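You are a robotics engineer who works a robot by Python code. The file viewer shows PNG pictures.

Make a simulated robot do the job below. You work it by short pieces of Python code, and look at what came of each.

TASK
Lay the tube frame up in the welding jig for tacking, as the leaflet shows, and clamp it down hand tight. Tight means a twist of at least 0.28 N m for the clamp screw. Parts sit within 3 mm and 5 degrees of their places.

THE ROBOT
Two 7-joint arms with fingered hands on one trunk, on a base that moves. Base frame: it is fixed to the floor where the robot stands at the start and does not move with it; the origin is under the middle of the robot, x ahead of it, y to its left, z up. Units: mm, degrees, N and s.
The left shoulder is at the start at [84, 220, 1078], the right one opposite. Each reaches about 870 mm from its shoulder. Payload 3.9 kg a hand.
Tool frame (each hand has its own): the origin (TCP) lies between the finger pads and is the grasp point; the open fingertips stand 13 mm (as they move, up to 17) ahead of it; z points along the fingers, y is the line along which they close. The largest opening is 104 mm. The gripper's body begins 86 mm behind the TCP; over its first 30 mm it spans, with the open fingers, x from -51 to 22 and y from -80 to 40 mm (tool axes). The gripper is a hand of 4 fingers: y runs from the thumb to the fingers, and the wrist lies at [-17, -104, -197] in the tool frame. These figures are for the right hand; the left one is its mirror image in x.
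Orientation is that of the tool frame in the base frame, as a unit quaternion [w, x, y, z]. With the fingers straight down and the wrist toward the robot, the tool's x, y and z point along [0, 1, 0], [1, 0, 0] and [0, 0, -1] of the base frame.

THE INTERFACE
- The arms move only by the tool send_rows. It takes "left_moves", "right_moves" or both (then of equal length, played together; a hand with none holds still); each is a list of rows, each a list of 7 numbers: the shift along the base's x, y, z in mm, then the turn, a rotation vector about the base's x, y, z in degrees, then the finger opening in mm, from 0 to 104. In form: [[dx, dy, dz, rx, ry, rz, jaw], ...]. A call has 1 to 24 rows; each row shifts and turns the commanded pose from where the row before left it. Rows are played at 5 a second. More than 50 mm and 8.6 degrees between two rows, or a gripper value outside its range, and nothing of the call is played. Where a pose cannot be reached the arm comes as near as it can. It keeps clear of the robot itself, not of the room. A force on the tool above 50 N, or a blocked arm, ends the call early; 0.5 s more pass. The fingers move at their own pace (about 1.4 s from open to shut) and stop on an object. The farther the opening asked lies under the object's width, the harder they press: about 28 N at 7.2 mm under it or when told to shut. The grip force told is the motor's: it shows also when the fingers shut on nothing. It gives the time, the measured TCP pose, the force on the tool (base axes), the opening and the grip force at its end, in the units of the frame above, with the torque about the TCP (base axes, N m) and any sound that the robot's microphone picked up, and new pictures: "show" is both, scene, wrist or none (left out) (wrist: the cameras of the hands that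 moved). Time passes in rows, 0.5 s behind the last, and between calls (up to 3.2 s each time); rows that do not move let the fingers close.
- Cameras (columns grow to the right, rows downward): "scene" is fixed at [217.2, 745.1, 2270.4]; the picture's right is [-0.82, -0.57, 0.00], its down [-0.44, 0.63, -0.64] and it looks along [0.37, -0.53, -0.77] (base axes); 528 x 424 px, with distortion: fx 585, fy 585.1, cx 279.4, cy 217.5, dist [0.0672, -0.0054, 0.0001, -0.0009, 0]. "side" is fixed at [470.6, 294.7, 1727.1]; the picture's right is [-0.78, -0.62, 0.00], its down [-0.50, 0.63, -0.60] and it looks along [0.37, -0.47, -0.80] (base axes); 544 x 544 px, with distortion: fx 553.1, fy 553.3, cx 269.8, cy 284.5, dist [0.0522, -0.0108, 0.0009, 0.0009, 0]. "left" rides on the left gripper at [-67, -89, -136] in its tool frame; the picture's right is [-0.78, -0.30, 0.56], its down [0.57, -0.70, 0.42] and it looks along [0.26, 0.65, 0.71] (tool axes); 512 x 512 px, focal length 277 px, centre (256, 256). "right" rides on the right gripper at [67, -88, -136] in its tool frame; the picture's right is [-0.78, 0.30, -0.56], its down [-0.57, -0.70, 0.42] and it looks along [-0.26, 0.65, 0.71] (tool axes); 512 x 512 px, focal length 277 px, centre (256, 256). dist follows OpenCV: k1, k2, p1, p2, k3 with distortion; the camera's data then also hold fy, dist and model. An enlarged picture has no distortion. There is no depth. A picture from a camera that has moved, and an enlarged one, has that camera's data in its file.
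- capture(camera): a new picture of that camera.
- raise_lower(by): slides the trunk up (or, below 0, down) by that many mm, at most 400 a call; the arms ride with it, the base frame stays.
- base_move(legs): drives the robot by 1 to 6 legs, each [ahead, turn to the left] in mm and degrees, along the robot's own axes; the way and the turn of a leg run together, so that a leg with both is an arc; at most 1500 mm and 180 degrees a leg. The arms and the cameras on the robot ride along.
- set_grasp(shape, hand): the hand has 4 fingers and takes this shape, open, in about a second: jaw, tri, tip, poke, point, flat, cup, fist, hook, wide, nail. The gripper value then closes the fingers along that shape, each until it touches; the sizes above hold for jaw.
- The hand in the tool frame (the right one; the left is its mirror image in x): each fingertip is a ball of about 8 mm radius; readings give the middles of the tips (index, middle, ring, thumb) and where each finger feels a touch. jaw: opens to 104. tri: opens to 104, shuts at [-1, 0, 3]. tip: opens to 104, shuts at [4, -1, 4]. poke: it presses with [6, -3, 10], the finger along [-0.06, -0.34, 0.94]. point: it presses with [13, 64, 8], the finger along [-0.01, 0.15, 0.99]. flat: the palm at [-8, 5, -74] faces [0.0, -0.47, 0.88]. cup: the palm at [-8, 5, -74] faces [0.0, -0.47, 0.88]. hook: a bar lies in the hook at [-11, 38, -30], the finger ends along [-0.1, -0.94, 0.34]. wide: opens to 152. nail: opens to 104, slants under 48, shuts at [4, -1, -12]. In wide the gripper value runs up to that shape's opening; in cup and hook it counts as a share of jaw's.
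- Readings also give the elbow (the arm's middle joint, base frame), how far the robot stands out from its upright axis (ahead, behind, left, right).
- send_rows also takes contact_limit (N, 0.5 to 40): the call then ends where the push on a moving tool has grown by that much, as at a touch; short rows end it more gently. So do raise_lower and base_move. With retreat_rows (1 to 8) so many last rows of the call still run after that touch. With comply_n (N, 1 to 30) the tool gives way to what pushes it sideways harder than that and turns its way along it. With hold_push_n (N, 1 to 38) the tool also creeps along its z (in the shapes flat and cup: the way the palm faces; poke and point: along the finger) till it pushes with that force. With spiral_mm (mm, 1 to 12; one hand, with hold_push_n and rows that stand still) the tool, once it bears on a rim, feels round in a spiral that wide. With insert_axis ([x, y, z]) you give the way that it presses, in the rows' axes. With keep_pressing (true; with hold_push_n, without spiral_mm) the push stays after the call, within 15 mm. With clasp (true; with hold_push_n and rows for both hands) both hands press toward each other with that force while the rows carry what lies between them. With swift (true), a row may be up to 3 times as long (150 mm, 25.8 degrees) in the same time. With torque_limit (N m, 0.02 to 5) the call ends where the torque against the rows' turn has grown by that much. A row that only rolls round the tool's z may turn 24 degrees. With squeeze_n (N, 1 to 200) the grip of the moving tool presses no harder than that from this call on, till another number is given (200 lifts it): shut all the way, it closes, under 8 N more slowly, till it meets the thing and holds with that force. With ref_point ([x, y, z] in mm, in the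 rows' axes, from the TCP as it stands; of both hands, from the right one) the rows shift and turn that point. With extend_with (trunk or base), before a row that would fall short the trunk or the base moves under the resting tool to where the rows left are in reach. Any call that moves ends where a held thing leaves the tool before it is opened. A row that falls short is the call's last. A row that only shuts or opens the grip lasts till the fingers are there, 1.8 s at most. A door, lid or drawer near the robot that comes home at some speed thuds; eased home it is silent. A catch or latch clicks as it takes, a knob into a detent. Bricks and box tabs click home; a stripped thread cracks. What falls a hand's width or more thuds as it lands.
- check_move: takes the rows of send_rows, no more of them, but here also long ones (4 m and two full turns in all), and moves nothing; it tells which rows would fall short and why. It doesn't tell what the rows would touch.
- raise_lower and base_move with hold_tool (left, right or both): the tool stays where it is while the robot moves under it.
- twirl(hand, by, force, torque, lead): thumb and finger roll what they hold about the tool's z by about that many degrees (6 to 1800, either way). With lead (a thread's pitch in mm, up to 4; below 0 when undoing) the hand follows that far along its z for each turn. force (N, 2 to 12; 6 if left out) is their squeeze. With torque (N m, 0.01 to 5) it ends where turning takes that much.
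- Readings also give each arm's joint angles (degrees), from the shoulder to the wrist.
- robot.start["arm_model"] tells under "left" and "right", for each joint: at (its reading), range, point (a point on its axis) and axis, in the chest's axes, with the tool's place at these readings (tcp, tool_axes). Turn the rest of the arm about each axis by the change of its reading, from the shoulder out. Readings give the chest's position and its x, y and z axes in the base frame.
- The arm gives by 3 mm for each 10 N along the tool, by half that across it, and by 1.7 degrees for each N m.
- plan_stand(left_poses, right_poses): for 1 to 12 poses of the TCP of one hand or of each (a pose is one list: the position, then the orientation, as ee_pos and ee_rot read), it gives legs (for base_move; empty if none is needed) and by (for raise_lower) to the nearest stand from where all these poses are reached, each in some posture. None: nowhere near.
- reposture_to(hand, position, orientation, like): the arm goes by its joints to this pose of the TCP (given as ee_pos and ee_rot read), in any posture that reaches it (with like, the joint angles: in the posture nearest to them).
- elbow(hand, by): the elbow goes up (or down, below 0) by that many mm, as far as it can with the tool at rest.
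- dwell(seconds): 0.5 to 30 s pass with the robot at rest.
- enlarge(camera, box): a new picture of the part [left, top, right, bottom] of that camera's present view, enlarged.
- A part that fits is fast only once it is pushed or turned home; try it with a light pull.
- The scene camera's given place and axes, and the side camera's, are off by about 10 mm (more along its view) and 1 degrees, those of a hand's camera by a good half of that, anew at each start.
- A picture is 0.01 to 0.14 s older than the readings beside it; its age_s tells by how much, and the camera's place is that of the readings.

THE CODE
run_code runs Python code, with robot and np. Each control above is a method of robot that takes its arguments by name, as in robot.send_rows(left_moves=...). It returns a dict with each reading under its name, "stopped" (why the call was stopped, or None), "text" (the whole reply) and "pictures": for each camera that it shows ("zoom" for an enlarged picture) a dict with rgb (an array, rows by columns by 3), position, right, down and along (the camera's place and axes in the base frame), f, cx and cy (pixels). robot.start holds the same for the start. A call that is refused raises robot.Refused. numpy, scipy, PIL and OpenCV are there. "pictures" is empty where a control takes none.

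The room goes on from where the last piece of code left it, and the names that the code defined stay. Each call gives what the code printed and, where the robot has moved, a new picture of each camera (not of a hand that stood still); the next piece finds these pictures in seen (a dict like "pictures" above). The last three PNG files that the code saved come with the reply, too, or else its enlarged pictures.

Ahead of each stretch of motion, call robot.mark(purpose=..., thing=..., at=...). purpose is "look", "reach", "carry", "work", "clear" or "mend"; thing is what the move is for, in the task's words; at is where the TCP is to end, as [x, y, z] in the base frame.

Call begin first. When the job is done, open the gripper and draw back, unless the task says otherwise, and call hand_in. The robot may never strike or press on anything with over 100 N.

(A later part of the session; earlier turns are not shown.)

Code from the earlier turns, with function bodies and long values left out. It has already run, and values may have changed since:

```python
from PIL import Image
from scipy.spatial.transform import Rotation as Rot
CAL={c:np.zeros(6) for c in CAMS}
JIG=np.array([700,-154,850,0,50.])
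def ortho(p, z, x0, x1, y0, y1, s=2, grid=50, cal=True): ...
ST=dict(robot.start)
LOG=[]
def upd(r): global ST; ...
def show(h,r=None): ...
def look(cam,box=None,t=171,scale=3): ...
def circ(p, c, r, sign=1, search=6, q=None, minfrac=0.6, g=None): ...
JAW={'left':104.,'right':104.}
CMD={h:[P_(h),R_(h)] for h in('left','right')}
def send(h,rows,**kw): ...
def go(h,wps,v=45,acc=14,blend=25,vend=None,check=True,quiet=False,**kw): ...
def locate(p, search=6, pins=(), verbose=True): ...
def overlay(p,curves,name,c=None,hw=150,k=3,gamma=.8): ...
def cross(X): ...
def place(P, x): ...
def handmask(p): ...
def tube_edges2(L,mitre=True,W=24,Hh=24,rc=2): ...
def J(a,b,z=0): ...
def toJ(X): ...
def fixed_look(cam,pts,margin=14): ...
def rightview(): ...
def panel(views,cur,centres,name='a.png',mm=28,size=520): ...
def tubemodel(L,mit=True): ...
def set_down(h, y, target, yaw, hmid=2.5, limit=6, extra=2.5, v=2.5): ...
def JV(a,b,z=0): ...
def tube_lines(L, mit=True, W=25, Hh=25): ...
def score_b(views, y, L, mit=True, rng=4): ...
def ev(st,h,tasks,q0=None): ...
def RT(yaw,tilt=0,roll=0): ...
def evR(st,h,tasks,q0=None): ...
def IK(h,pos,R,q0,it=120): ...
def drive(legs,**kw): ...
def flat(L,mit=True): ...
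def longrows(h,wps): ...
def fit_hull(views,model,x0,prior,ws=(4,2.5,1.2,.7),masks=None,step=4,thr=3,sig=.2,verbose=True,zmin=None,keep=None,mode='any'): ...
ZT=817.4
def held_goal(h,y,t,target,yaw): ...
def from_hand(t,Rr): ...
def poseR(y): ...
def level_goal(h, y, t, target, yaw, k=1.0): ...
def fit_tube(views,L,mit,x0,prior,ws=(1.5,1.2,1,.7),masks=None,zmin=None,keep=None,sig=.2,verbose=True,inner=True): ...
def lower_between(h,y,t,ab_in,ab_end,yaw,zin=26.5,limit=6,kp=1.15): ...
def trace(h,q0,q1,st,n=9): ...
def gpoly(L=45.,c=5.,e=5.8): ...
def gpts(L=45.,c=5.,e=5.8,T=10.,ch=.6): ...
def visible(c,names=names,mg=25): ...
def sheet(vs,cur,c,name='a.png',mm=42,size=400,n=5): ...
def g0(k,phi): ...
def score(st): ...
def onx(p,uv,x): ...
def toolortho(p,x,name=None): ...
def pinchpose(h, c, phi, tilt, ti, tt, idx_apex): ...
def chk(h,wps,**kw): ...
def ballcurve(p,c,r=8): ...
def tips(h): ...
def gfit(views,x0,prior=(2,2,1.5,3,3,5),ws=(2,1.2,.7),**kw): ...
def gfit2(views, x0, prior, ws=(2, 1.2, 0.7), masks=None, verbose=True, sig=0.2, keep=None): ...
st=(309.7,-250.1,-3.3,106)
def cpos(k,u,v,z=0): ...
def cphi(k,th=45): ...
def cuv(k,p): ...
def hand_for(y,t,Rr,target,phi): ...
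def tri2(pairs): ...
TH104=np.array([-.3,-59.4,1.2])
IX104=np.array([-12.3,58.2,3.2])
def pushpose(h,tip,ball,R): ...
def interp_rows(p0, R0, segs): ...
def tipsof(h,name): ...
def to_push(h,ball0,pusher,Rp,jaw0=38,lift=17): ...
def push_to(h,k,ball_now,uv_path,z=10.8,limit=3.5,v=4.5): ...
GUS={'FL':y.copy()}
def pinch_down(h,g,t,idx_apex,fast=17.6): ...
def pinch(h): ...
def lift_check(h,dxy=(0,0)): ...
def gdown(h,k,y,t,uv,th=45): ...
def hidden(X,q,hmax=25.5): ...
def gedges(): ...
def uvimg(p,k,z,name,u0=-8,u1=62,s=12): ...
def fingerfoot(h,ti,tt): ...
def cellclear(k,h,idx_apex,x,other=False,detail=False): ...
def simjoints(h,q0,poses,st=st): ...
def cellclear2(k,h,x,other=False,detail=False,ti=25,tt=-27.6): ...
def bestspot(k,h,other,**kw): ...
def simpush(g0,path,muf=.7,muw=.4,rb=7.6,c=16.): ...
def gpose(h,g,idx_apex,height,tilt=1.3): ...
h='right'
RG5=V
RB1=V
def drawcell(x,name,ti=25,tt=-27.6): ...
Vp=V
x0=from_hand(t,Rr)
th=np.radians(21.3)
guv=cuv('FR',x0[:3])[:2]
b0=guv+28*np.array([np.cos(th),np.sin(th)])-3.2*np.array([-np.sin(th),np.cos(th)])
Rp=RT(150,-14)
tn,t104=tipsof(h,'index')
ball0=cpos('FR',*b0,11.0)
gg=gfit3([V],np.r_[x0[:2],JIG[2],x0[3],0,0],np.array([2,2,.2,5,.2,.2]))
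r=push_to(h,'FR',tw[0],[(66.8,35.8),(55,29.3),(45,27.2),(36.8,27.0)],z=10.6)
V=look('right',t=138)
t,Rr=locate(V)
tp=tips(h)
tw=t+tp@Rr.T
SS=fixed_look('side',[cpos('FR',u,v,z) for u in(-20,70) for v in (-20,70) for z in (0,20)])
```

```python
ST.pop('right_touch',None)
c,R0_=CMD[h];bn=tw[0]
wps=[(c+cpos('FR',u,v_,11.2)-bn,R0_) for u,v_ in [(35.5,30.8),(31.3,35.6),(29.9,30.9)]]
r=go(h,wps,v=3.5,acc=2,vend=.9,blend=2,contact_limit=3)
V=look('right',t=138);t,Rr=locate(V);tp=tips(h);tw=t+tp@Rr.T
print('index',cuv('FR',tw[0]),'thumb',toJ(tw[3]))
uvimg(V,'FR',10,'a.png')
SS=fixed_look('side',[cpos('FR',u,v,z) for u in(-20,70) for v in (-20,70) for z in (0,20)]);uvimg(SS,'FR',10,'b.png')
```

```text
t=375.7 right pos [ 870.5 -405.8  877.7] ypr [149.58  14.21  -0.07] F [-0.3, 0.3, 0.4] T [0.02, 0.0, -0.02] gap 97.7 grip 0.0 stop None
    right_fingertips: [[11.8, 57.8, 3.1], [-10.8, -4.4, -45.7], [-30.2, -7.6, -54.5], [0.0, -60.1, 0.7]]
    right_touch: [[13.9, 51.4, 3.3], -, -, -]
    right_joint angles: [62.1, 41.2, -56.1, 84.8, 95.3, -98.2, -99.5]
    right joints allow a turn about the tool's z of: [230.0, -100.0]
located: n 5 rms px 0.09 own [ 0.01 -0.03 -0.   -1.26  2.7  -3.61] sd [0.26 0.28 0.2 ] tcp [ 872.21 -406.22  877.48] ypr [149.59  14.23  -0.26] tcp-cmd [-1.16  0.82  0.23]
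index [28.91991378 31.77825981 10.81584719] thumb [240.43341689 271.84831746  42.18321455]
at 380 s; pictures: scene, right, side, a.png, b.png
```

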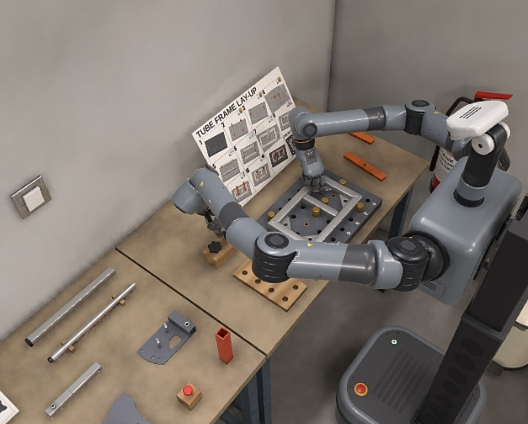

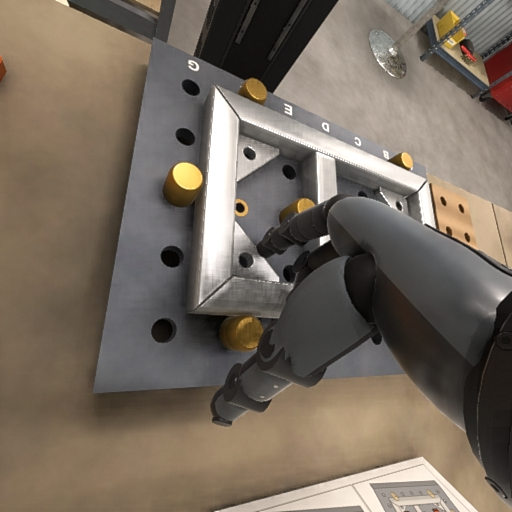

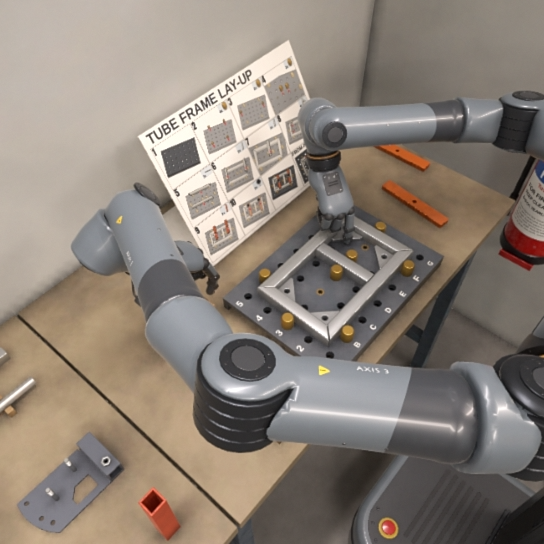

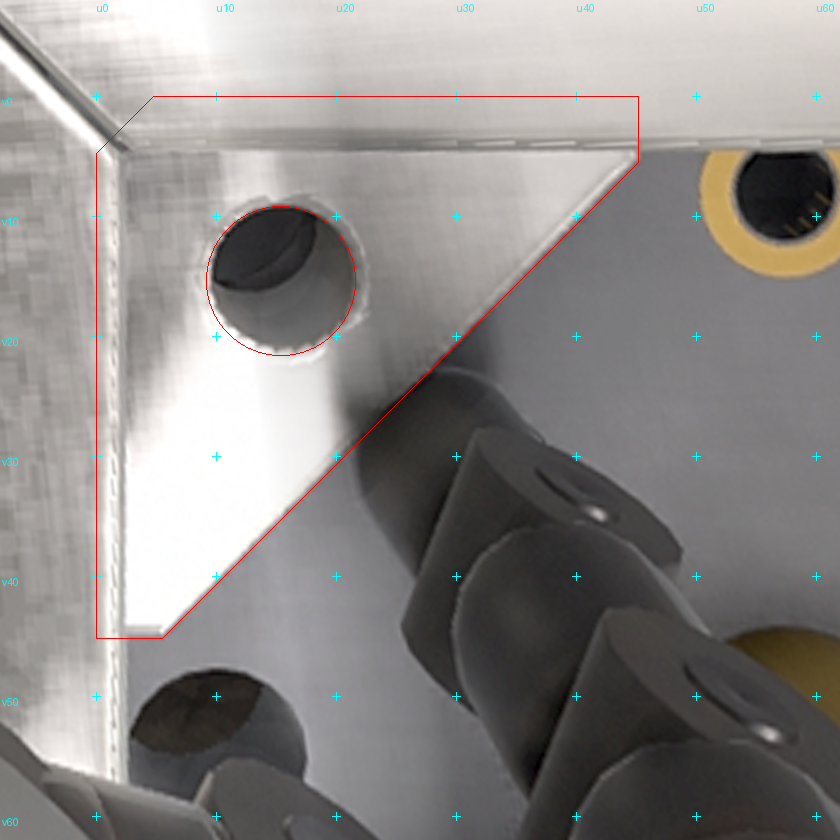

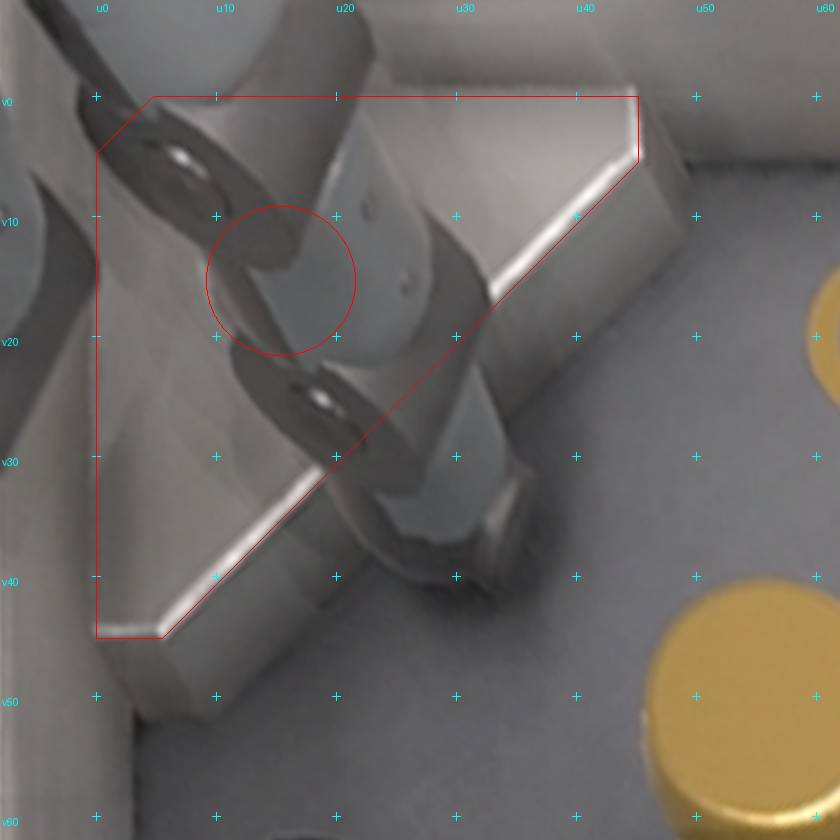

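```python
GUS['FR']=np.r_[cpos('FR',14.2,13.7),cphi('FR',45),0,0];RF=V
print(CAL)
```

```text
{'side': array([-0.0114039 , -0.09938919,  0.816823  , -6.49320167,  0.00596583, -1.91544081]), 'scene': array([-0.25769528,  0.42527093,  0.60577696,  1.40469072, -1.23696268, -0.6009534 ]), 'left': array([-0.12546746,  0.25402069, -0.01553522, -1.04622444, -2.40261904, -8.71097328]), 'right': array([-0.24450672, -0.10211393,  0.12827688,  0.41476143, -3.55392752, -9.52302955])}
at 380 s; pictures: none, as the robot has not moved
```

```python
SB=fixed_look('side',[[680,-580,ZT],[870,-630,ZT],[800,-740,ZT+12],[985,-745,ZT+12],[985,-710,ZT],[680,-570,ZT+12]])
def barpts(L,W,H,c=1.0):
    P=[]
    for sx in(-1,1):
        for sy in(-1,1):
            for z,i in ((0.4,0),(H-c,0),(H,c)):
                P+=[[sx*(L/2-c-i*.5),sy*(W/2-i),z],[sx*(L/2-i),sy*(W/2-c-i*.5),z]]
    return np.array(P)
def barcurve(L,W,H,rh=4.5):
    C=np.array([[-L/2,-W/2],[L/2,-W/2],[L/2,W/2],[-L/2,W/2]]);E=np.concatenate([np.linspace(C[i],C[(i+1)%4],int(np.linalg.norm(C[i]-C[(i+1)%4])/2.5),endpoint=False) for i in range(4)])
    a=np.linspace(0,6.283,20,endpoint=False)
    return np.r_[np.c_[E,np.full(len(E),H)],np.c_[E[::2],np.zeros(len(E[::2]))],np.c_[rh*np.cos(a),rh*np.sin(a),np.full(20,H)]]
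def satview(p):
    q=dict(p);a=p['rgb'].astype(float)+4;s=np.clip(((a[...,0]-a[...,1])/(a[...,0]+a[...,1])-.1)*900,0,255).astype(np.uint8);q['rgb']=np.stack([s]*3,-1);return q
b1=np.array([773.6,-603,ZT,-10,170,25,12])
vs=[RB1,RG5,Vp,SB]
b1=fit_hull([satview(p) for p in vs],lambda x:place(barpts(*x[4:]),x[:4]),b1,[5,5,.3,5,10,3,3],ws=(6,4,2.5,1.2,.7),thr=6)
ims=[overlay(p,[place(barcurve(*b1[4:]),b1[:4])],None,c=b1[:3],hw=hw,k=400/hw) for p,hw in zip(vs,(520,520,520,300))]
W=Image.new('RGB',(1600,1600));[W.paste(im,(800*(i%2),800*(i//2))) for i,im in enumerate(ims)];W.save('a.png')
```

```text
fit [ 774.52 -603.66  816.31  -10.48  169.49   23.05   16.98] sd [0.05 0.02 0.09 0.02 0.1  0.07 0.15] inl [(432, 436), (108, 111), (427, 433), (216, 241)]
at 382 s; pictures: a.png
```

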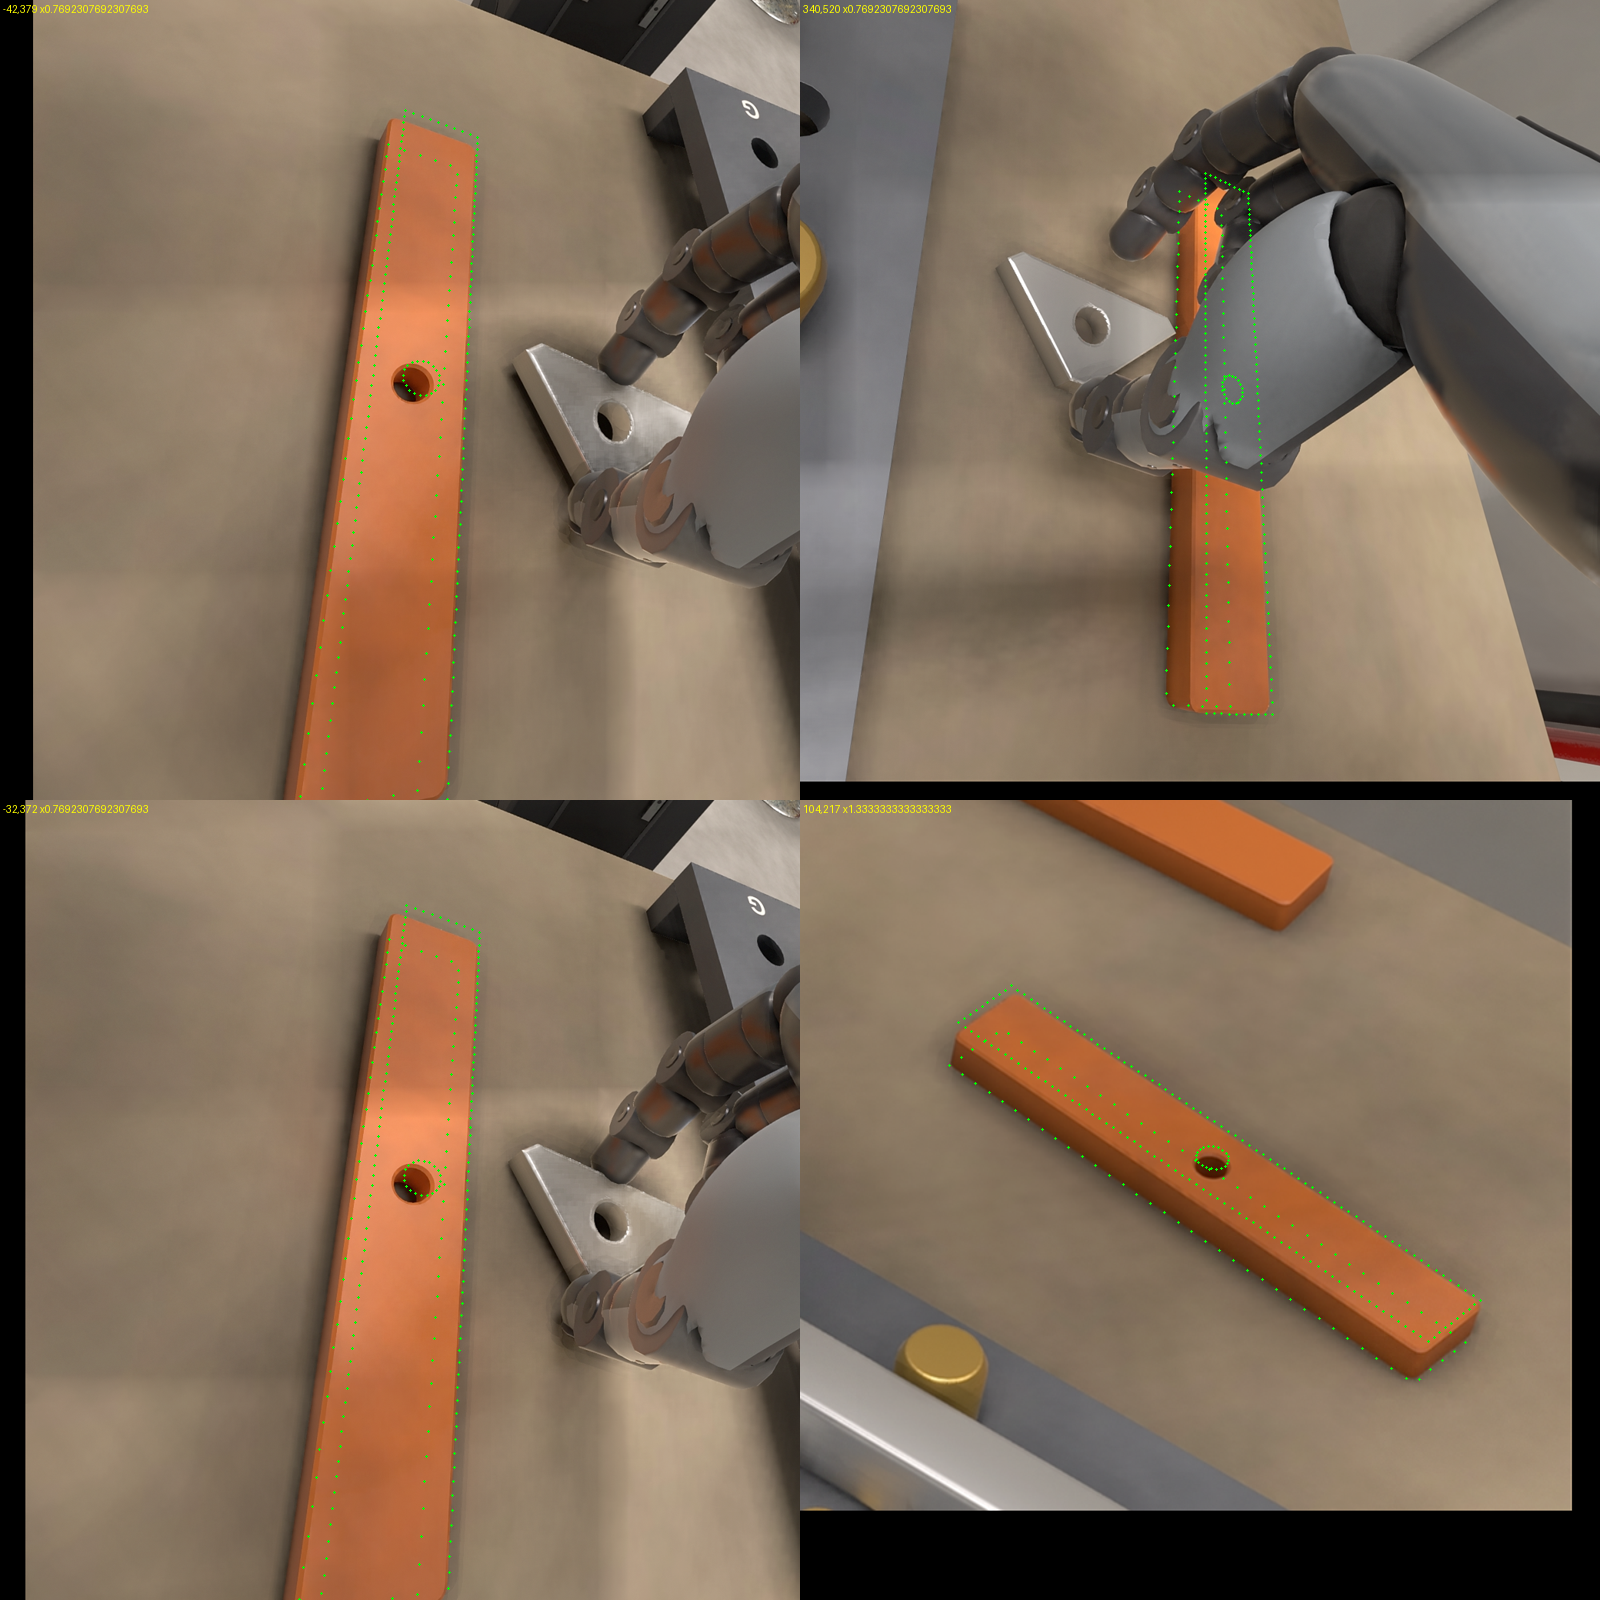

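```python
for H in (9,10,11,12,13,14):
    o=[circ(p,[774,-603.5,ZT+H],4.5,search=5,minfrac=.3) for p in (RB1,Vp,SB)]
    print(H,[None if a is None else (a[0][:2].round(2),round(a[1],2),round(a[2],2)) for a in o])
ims=[ortho(p,ZT+12,680,870,-635,-570,s=5,grid=20) for p in (RB1,RG5,SB)]
W=Image.new('RGB',(sum(i.width for i in ims),ims[0].height));[W.paste(im,(i*ims[0].width,0)) for i,im in enumerate(ims)];W.save('a.png')
```

```text
9 [(array([ 773.68, -603.82]), np.float64(4.64), np.float64(0.67)), (array([ 773.76, -603.92]), np.float64(4.7), np.float64(0.62)), (array([ 775.22, -606.9 ]), np.float64(4.51), np.float64(1.0))]
10 [(array([ 773.46, -604.  ]), np.float64(5.09), np.float64(0.68)), (array([ 774.13, -604.27]), np.float64(4.65), np.float64(0.65)), (array([ 774.89, -605.9 ]), np.float64(4.5), np.float64(1.0))]
11 [(array([ 773.82, -604.37]), np.float64(5.06), np.float64(0.69)), (array([ 774.47, -604.64]), np.float64(4.62), np.float64(0.65)), (array([ 774.56, -604.89]), np.float64(4.5), np.float64(1.0))]
12 [(array([ 774.75, -604.92]), np.float64(4.55), np.float64(0.67)), (array([ 774.34, -604.92]), np.float64(4.99), np.float64(0.65)), (array([ 774.22, -603.89]), np.float64(4.49), np.float64(1.0))]
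13 [(array([ 774.55, -605.1 ]), np.float64(5.0), np.float64(0.68)), (array([ 774.69, -605.27]), np.float64(4.96), np.float64(0.65)), (array([ 773.89, -602.88]), np.float64(4.49), np.float64(1.0))]
14 [(array([ 774.9 , -605.46]), np.float64(4.96), np.float64(0.68)), (array([ 775.04, -605.65]), np.float64(4.92), np.float64(0.65)), (array([ 773.56, -601.88]), np.float64(4.49), np.float64(1.0))]
at 382 s; pictures: a.png
```

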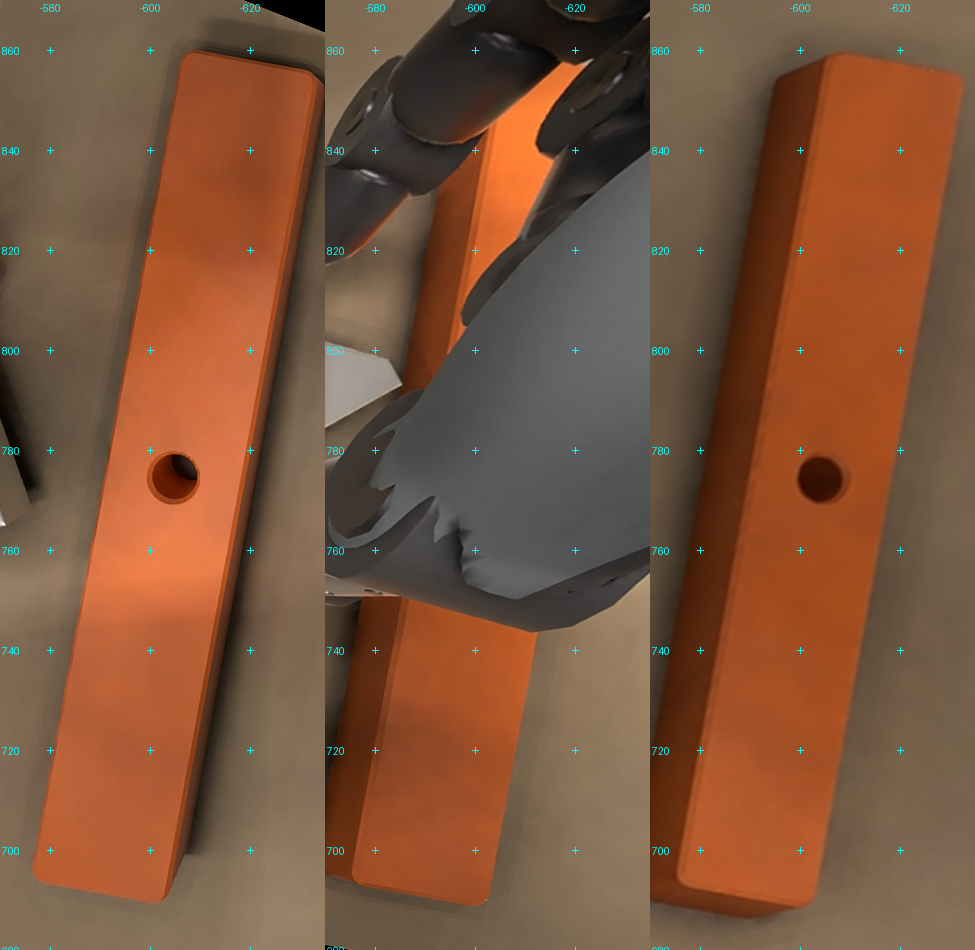

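```python
BP=barpts(170,28,12);BC=barcurve(170,28,12)
b1=fit_hull([satview(p) for p in (RB1,RG5,Vp,SB)],lambda x:place(barpts(x[4],x[5],12),x[:4]),[774.2,-604.4,ZT,-10.45,170,28],[2,2,.1,2,2,2],ws=(2.5,1.2,.7),thr=6)
print(visible([890,-726.5,ZT+12],mg=40))
SB2=fixed_look('side',[[800,-705,ZT],[800,-745,ZT+12],[985,-755,ZT+12],[985,-710,ZT]],margin=20)
b2=fit_hull([satview(SB2)],lambda x:place(BP,x),[890,-726.5,ZT,-3],[5,5,.1,4],ws=(6,4,2.5,1.2,.7),thr=6)
b1s=fit_hull([satview(SB)],lambda x:place(BP,x),b1[:4],[5,5,.1,4],ws=(2.5,1.2,.7),thr=6)
overlay(SB2,[place(BC,b2)],'a.png',c=b2[:3],hw=280,k=1.6)
p=robot.capture(camera='side')['pictures']['side']
z=robot.enlarge(camera='side',box=[255,135,345,225])['pictures']['zoom'];Image.fromarray(z['rgb']).resize((1000,1000),Image.LANCZOS).save('b.png')
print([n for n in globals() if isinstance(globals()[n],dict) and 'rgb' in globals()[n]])
```

```text
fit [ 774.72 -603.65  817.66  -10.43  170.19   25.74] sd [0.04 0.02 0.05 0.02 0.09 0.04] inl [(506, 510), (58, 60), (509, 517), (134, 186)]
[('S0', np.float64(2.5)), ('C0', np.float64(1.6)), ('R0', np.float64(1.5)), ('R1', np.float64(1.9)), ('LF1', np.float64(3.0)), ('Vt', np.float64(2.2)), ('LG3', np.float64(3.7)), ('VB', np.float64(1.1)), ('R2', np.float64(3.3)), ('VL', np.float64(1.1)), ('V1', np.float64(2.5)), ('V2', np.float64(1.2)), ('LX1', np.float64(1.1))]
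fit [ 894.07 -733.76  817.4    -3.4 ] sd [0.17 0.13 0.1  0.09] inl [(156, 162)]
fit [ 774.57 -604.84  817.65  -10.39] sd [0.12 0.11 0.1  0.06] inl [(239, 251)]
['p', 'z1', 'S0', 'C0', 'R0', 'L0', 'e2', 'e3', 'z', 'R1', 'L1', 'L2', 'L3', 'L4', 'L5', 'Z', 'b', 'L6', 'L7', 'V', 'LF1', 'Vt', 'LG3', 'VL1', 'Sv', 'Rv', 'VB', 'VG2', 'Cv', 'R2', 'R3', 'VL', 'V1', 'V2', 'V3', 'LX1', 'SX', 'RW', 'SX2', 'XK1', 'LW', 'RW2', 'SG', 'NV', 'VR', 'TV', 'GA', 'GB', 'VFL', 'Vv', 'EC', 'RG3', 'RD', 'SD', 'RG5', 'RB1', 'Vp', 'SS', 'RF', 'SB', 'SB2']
at 385 s; pictures: a.png, b.png
```

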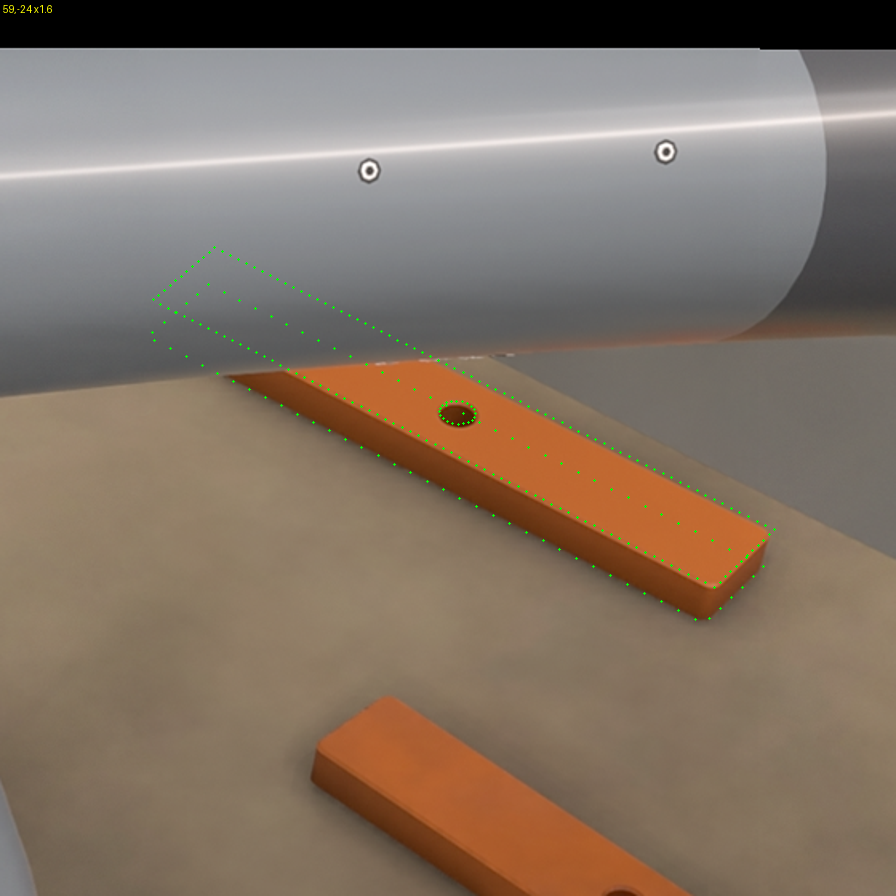

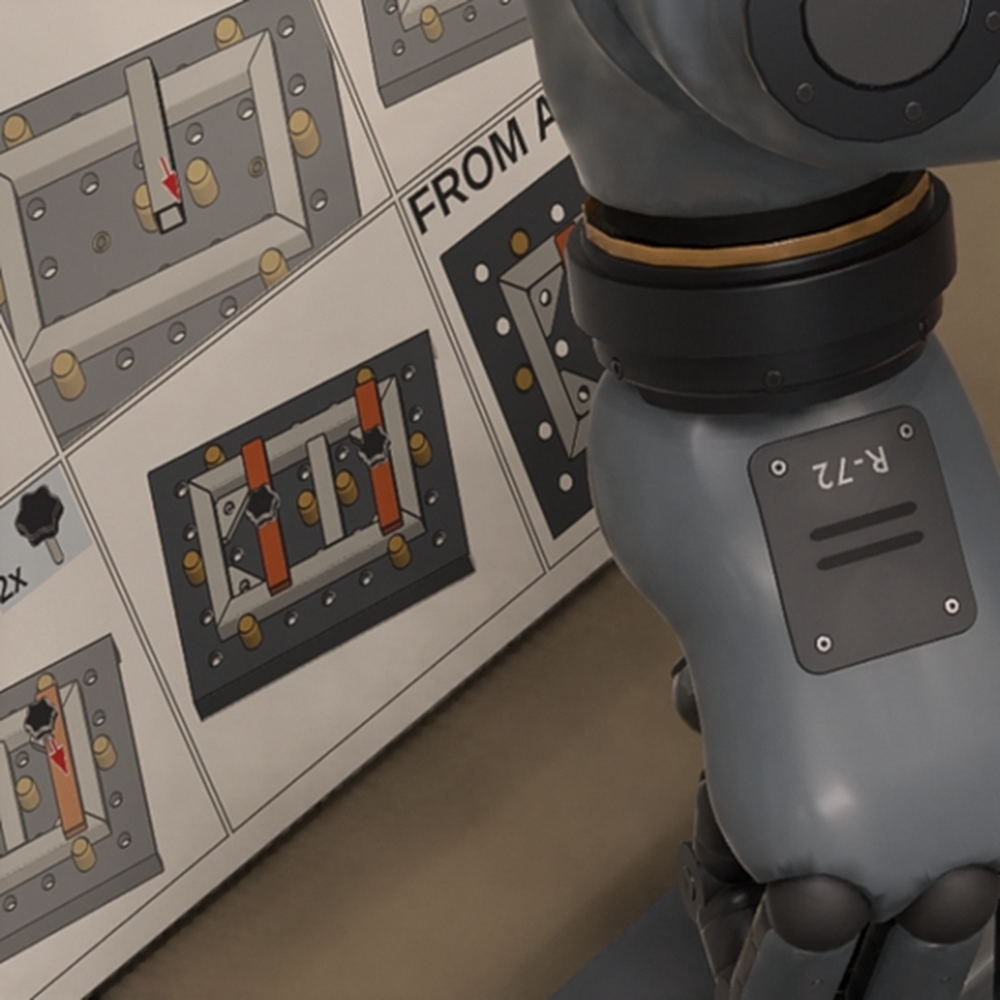

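```python
BW=25.4;BP=barpts(170,BW,12);BC=barcurve(170,BW,12)
b1=np.array([774.6,-604.0,ZT,-10.43])
for nm in ('RW','RW2','RG3','RD','SD','S0'):
    try:
        print(nm,end=' ');fit_hull([satview(globals()[nm])],lambda x:place(BP,x),b2,[5,5,.1,4],ws=(6,4,2.5,1.2,.7),thr=6)
    except Exception as ex: print('x',ex)
CMD[h]=[t.copy(),Rr.copy()]
R1b=RT(b1[3]+90,.4);R2b=RT(b2[3]+90,.4);RPl=RT(JIG[3]+90,.4)
seq=[('up',t+[0,0,45],Rr),('b1 hover',b1[:3]+[0,0,70],R1b),('b1',b1[:3]+[0,0,14],R1b),('b1up',b1[:3]+[0,0,90],R1b),('C3 hover',J(100,100,55),RPl),('C3',J(100,100,39),RPl),('C3 up',J(100,100,70),RPl),('b2 hover',b2[:3]+[0,0,70],R2b),('b2',b2[:3]+[0,0,14],R2b),('b2up',b2[:3]+[0,0,90],R2b),('F3 hover',J(100,250,55),RPl),('F3',J(100,250,39),RPl)]
chk(h,[s[1:] for s in seq])
q=ST['right_joint angles']
simjoints(h,q,seq);print();simjoints(h,q,seq,st=(st[0]+45,st[1]-2.6,st[2],st[3]))
```

```text
RW fit [ 894.06 -733.91  817.4    -3.47] sd [4.99 0.32 0.1  0.13] inl [(74, 75)]
RW2 fit [ 894.13 -734.36  817.4    -3.46] sd [0.25 0.07 0.1  0.08] inl [(81, 86)]
RG3 fit [ 894.01 -734.74  817.4    -3.58] sd [4.99 0.33 0.1  0.35] inl [(24, 24)]
RD fit [ 894.06 -733.26  817.42   -2.3 ] sd [0.18 0.17 0.1  0.12] inl [(70, 142)]
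SD fit [ 893.72 -734.81  817.4    -3.27] sd [0.19 0.17 0.1  0.16] inl [(77, 84)]
S0 fit [ 893.83 -732.22  817.4    -3.5 ] sd [0.15 0.14 0.1  0.1 ] inl [(122, 133)]
right hand would fall short: row 9 (row 9: the arm is stretched; short by 26.0 mm and 0.0 degrees; another posture of the arm reaches the last pose; with extend_with the robot looks for a place from which the rows are in reach)
right fingertips at the last pose, as now bent (base frame): [[773.0, -353.0, 886.0], [793.0, -411.0, 936.0], [812.0, -415.0, 943.0], [778.0, -466.0, 888.0]]
up [  65   42  -54   85   98 -102  -98] err 0.0 min|J6| 99 margin 13 elbow [ 632. -614. 1124.]
b1 hover [ 25  86 -32 106 120 -65 -68] err 0.0 min|J6| 65 margin 14 elbow [ 433. -761. 1163.]
b1 [ 23  80 -36 102 115 -62 -71] err 0.0 min|J6| 62 margin 38 elbow [ 439. -757. 1134.]
b1up [ 26  87 -30 107 122 -66 -67] err 0.0 min|J6| 63 margin 37 elbow [ 430. -762. 1172.]
C3 hover [ 53  47 -56 114  83 -62 -21] err 0.0 min|J6| 62 margin 24 elbow [ 594. -646. 1080.]
C3 [ 52  46 -57 113  82 -61 -22] err 0.0 min|J6| 61 margin 30 elbow [ 591. -645. 1074.]
C3 up [ 54  47 -55 115  84 -63 -20] err 0.0 min|J6| 62 margin 29 elbow [ 596. -647. 1086.]
b2 hover [  65   48  -40   20  101  -99 -107] err 0.4 min|J6| 63 margin 16 elbow [ 620. -641. 1146.]
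b2 [  55   47  -28   30   93  -97 -104] err 42.1 min|J6| 97 margin 5 elbow [ 599. -652. 1104.]
b2up [  71   45  -31   10   89 -102 -110] err 0.0 min|J6| 98 margin 8 elbow [ 636. -621. 1167.]
F3 hover [  21   10    8   98 -129  114  108] err 0.0 min|J6| 8 margin 0 elbow [ 501. -532.  923.]
F3 [  19    9    9   98 -131  113  106] err 0.0 min|J6| 113 margin 2 elbow [ 494. -527.  918.]

up [  61   48  -53   99  100 -100  -92] err 0.0 min|J6| 98 margin 15 elbow [ 656. -646. 1118.]
b1 hover [ 17  96 -30 115 127 -58 -71] err 0.0 min|J6| 58 margin 16 elbow [ 447. -768. 1205.]
b1 [ 17  89 -34 111 120 -56 -72] err 0.0 min|J6| 56 margin 30 elbow [ 454. -768. 1168.]
b1up [ 18  99 -28 115 130 -59 -71] err 0.0 min|J6| 56 margin 29 elbow [ 444. -766. 1217.]
C3 hover [ 49  50 -56 124  78 -61 -15] err 0.0 min|J6| 56 margin 14 elbow [ 622. -665. 1075.]
C3 [ 48  49 -58 123  77 -60 -16] err 0.0 min|J6| 60 margin 20 elbow [ 619. -664. 1069.]
C3 up [ 50  50 -55 125  80 -62 -14] err 0.0 min|J6| 61 margin 19 elbow [ 625. -665. 1081.]
b2 hover [ 46  66 -37  58 113 -92 -93] err 0.0 min|J6| 62 margin 19 elbow [ 576. -721. 1126.]
b2 [ 45  61 -38  51 110 -90 -98] err 0.0 min|J6| 90 margin 23 elbow [ 587. -707. 1104.]
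b2up [ 47  68 -36  60 114 -94 -91] err 0.0 min|J6| 90 margin 21 elbow [ 573. -724. 1134.]
F3 hover [ 36  74 -42 129  99 -59 -37] err 0.0 min|J6| 59 margin 15 elbow [ 529. -744. 1126.]
F3 [ 35  73 -44 128  97 -58 -38] err 0.0 min|J6| 58 margin 15 elbow [ 529. -743. 1119.]
at 387 s; pictures: scene, side
```

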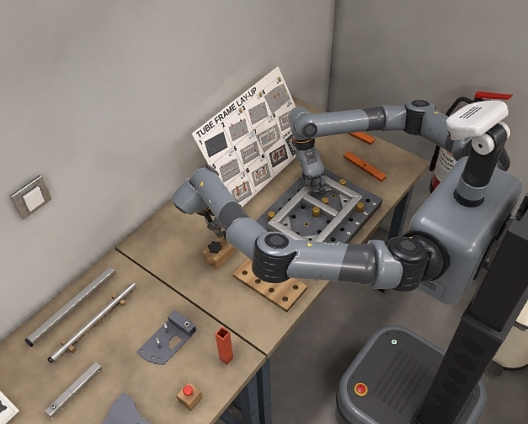

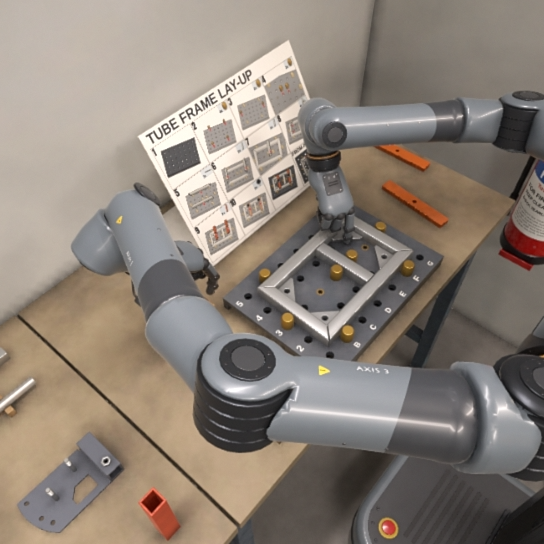

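```python
b2=np.array([894.0,-734.3,ZT,-3.45])
print(robot.start['stands out'],[ (L['time_s'],L['stands out'],L['robot x, y, heading']) for L in LOG if 'stands out' in L][::40])
SF=fixed_look('side',[[200,100,0],[800,100,0],[800,-800,0],[200,-600,0],[600,-800,ZT],[600,100,ZT]],margin=5) if False else None
ps=robot.capture(camera='scene')['pictures']['scene'];ps['cam']='scene'
pz=robot.enlarge(camera='scene',box=[280,200,504,424])['pictures']['zoom'];pz['cam']='scene'
pz2=robot.enlarge(camera='side',box=[230,230,544,544])['pictures']['zoom'];pz2['cam']='side'
W=Image.new('RGB',(1600,800));W.paste(Image.fromarray(pz['rgb']).resize((800,800),Image.LANCZOS),(0,0));W.paste(Image.fromarray(pz2['rgb']).resize((800,800),Image.LANCZOS),(800,0));W.save('a.png')
ims=[ortho(pz2,z,300,900,-900,200,s=.7,grid=100) for z in (ZT,250,0)]
W=Image.new('RGB',(ims[0].width,3*ims[0].height));[W.paste(im,(0,i*ims[0].height)) for i,im in enumerate(ims)];W.save('b.png')
```

```text
[646.0, 235.0, 518.0, 518.0] [(1.8, [646.0, 235.0, 518.0, 519.0], [2.7, 0.3, -0.1]), (92.7, [646.0, 238.0, 417.0, 519.0], [252.7, -240.8, -3.6]), (183.0, [634.0, 235.0, 524.0, 487.0], [432.0, -248.0, 8.2]), (271.6, [757.0, 236.0, 471.0, 579.0], [309.8, -250.1, -3.3]), (361.0, [689.0, 236.0, 474.0, 506.0], [309.8, -250.1, -3.3])]
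at 390 s; pictures: a.png, b.png
```

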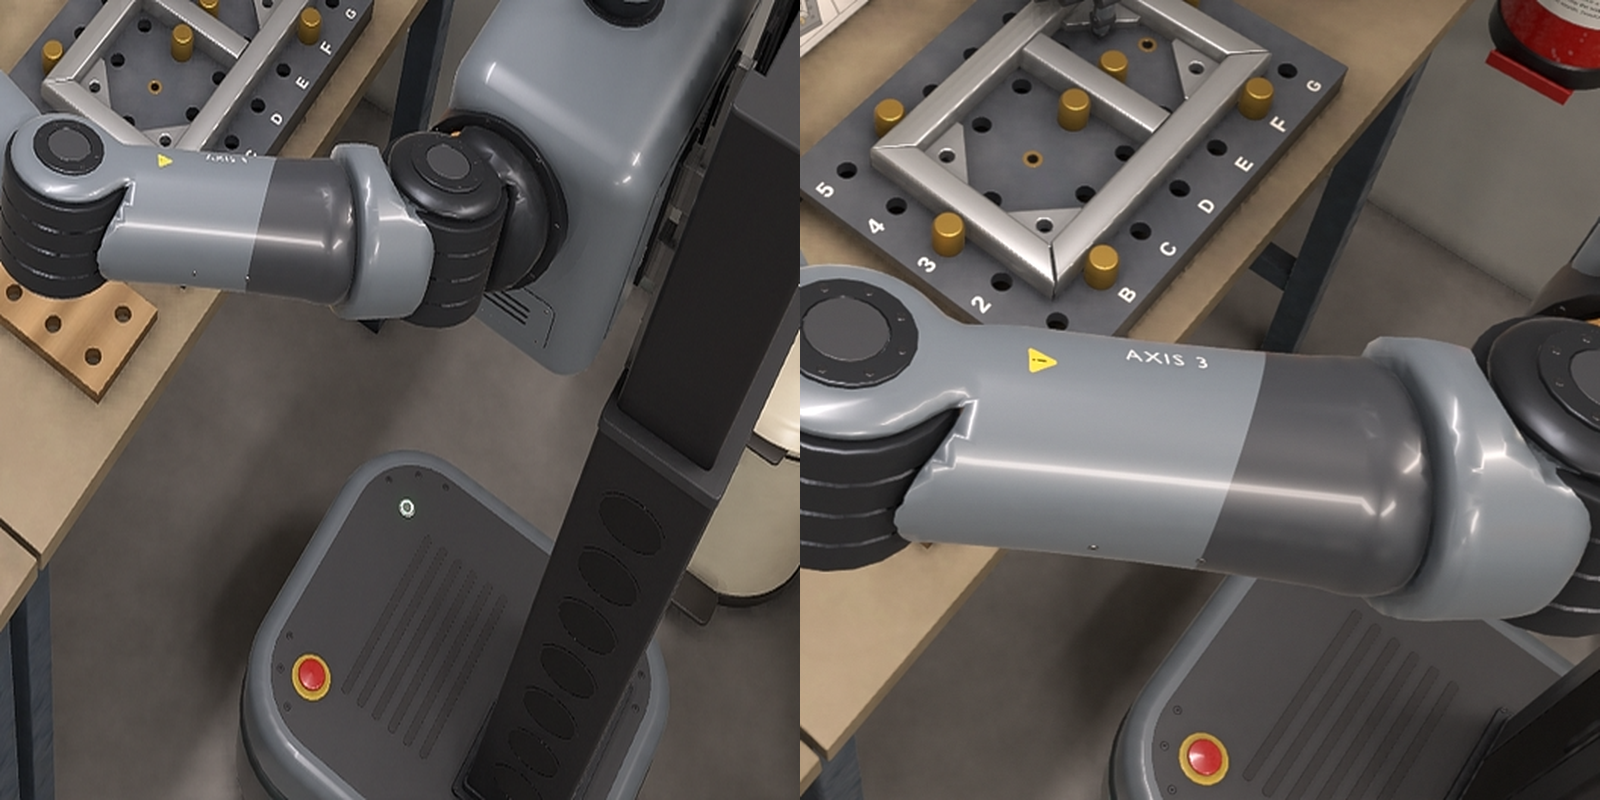

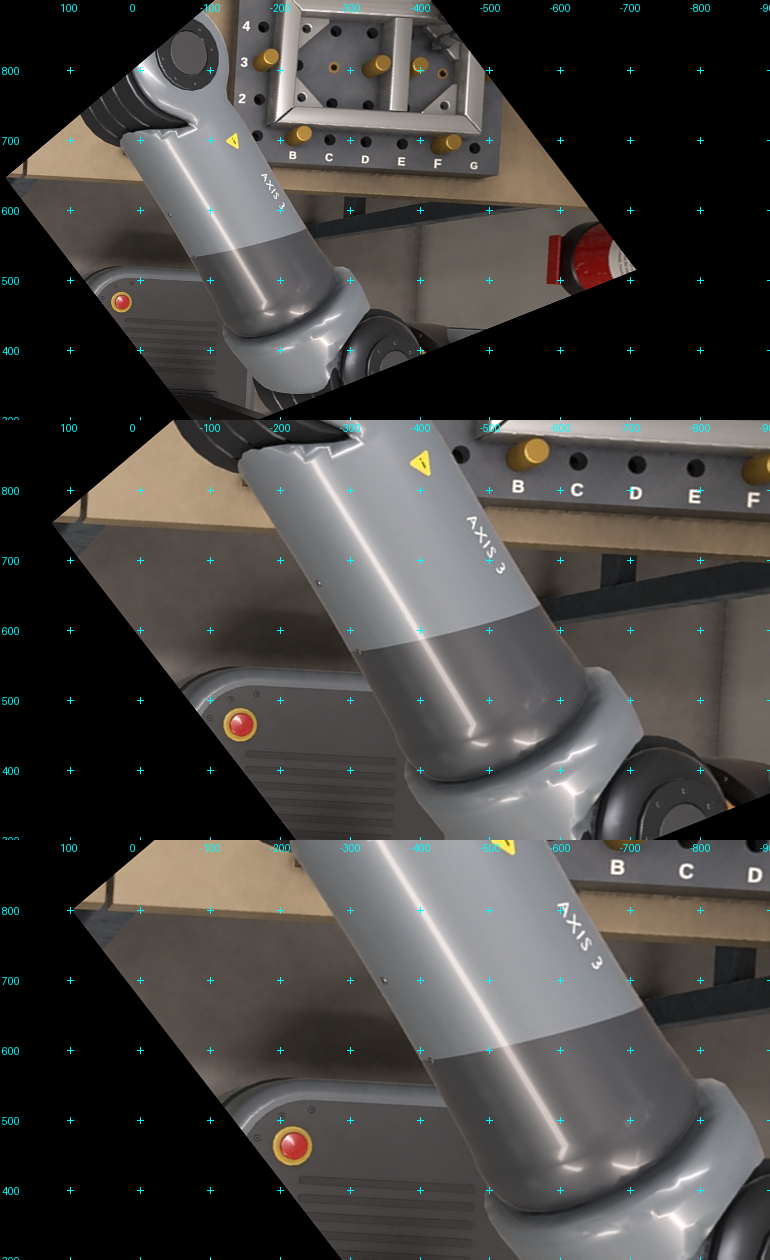

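```python
c=t.copy();CMD[h]=[t.copy(),Rr.copy()]
back=cpos('FR',3,3)-cpos('FR',0,0)
R1b=RT(b1[3]+90,.5)
robot.mark(purpose='reach',thing='first clamp bar',at=[float(b1[0]),float(b1[1]),ZT+14.5])
ST.pop('right_touch',None)
r=go(h,[(c+back+[0,0,3],Rr),(c+back*1.5+[0,0,36],Rr),(np.array([805,-530,918.]),Rot.from_rotvec(.62*Rot.from_matrix(R1b@Rr.T).as_rotvec()).as_matrix()@Rr),(b1[:3]+[0,0,58],R1b)],v=32,acc=7,vend=7,blend=22)
r=upd(robot.set_grasp(shape='tri',hand='right'));JAW[h]=104;show(h,r)
V=look('right',t=138);t,Rr=locate(V);RB2=V
bb=fit_hull([satview(V)],lambda x:place(BP,x),b1,[3,3,.1,3],ws=(4,2.5,1.2,.7),thr=6)
overlay(V,[place(BC,bb)],'a.png',c=bb[:3],hw=500,k=1)
```

```text
t=392.9 right pos [ 773.5 -604.6  875.8] ypr [79.44 -0.64  0.52] F [-0.2, -0.2, 0.2] T [-0.05, -0.01, -0.01] gap 103.9 grip 0.0 stop None
    right_fingertips: [[11.8, 57.8, 3.1], [-10.8, -4.4, -45.7], [-30.2, -7.6, -54.5], [0.0, -60.1, 0.7]]
    right_joint angles: [25.3, 86.7, -33.8, 106.4, 121.0, -63.6, -68.2]
    right joints allow a turn about the tool's z of: [40.0, -140.0]
t=393.8 right pos [ 773.6 -604.4  875.9] ypr [79.56 -0.53  0.51] F [-0.4, -0.6, 0.3] T [0.01, 0.02, -0.01] gap 100.0 grip 0.1 stop None
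    right_fingertips: [[11.2, 57.1, 2.6], [-10.7, 53.4, 4.4], [-30.2, -7.6, -54.5], [0.0, -60.1, 0.7]]
    right_joint angles: [25.3, 86.7, -33.8, 106.4, 121.0, -63.7, -68.2]
located: n 5 rms px 0.09 own [-0.07  0.03  0.02  0.35  3.3  -1.12] sd [0.34 0.26 0.45] tcp [ 775.72 -605.13  874.44] ypr [79.67 -0.65  0.3 ] tcp-cmd [ 1.12 -1.13 -0.96]
fit [ 774.46 -605.72  817.38  -10.31] sd [0.1  0.08 0.1  0.08] inl [(127, 135)]
at 394 s; pictures: scene, right, side, a.png
```

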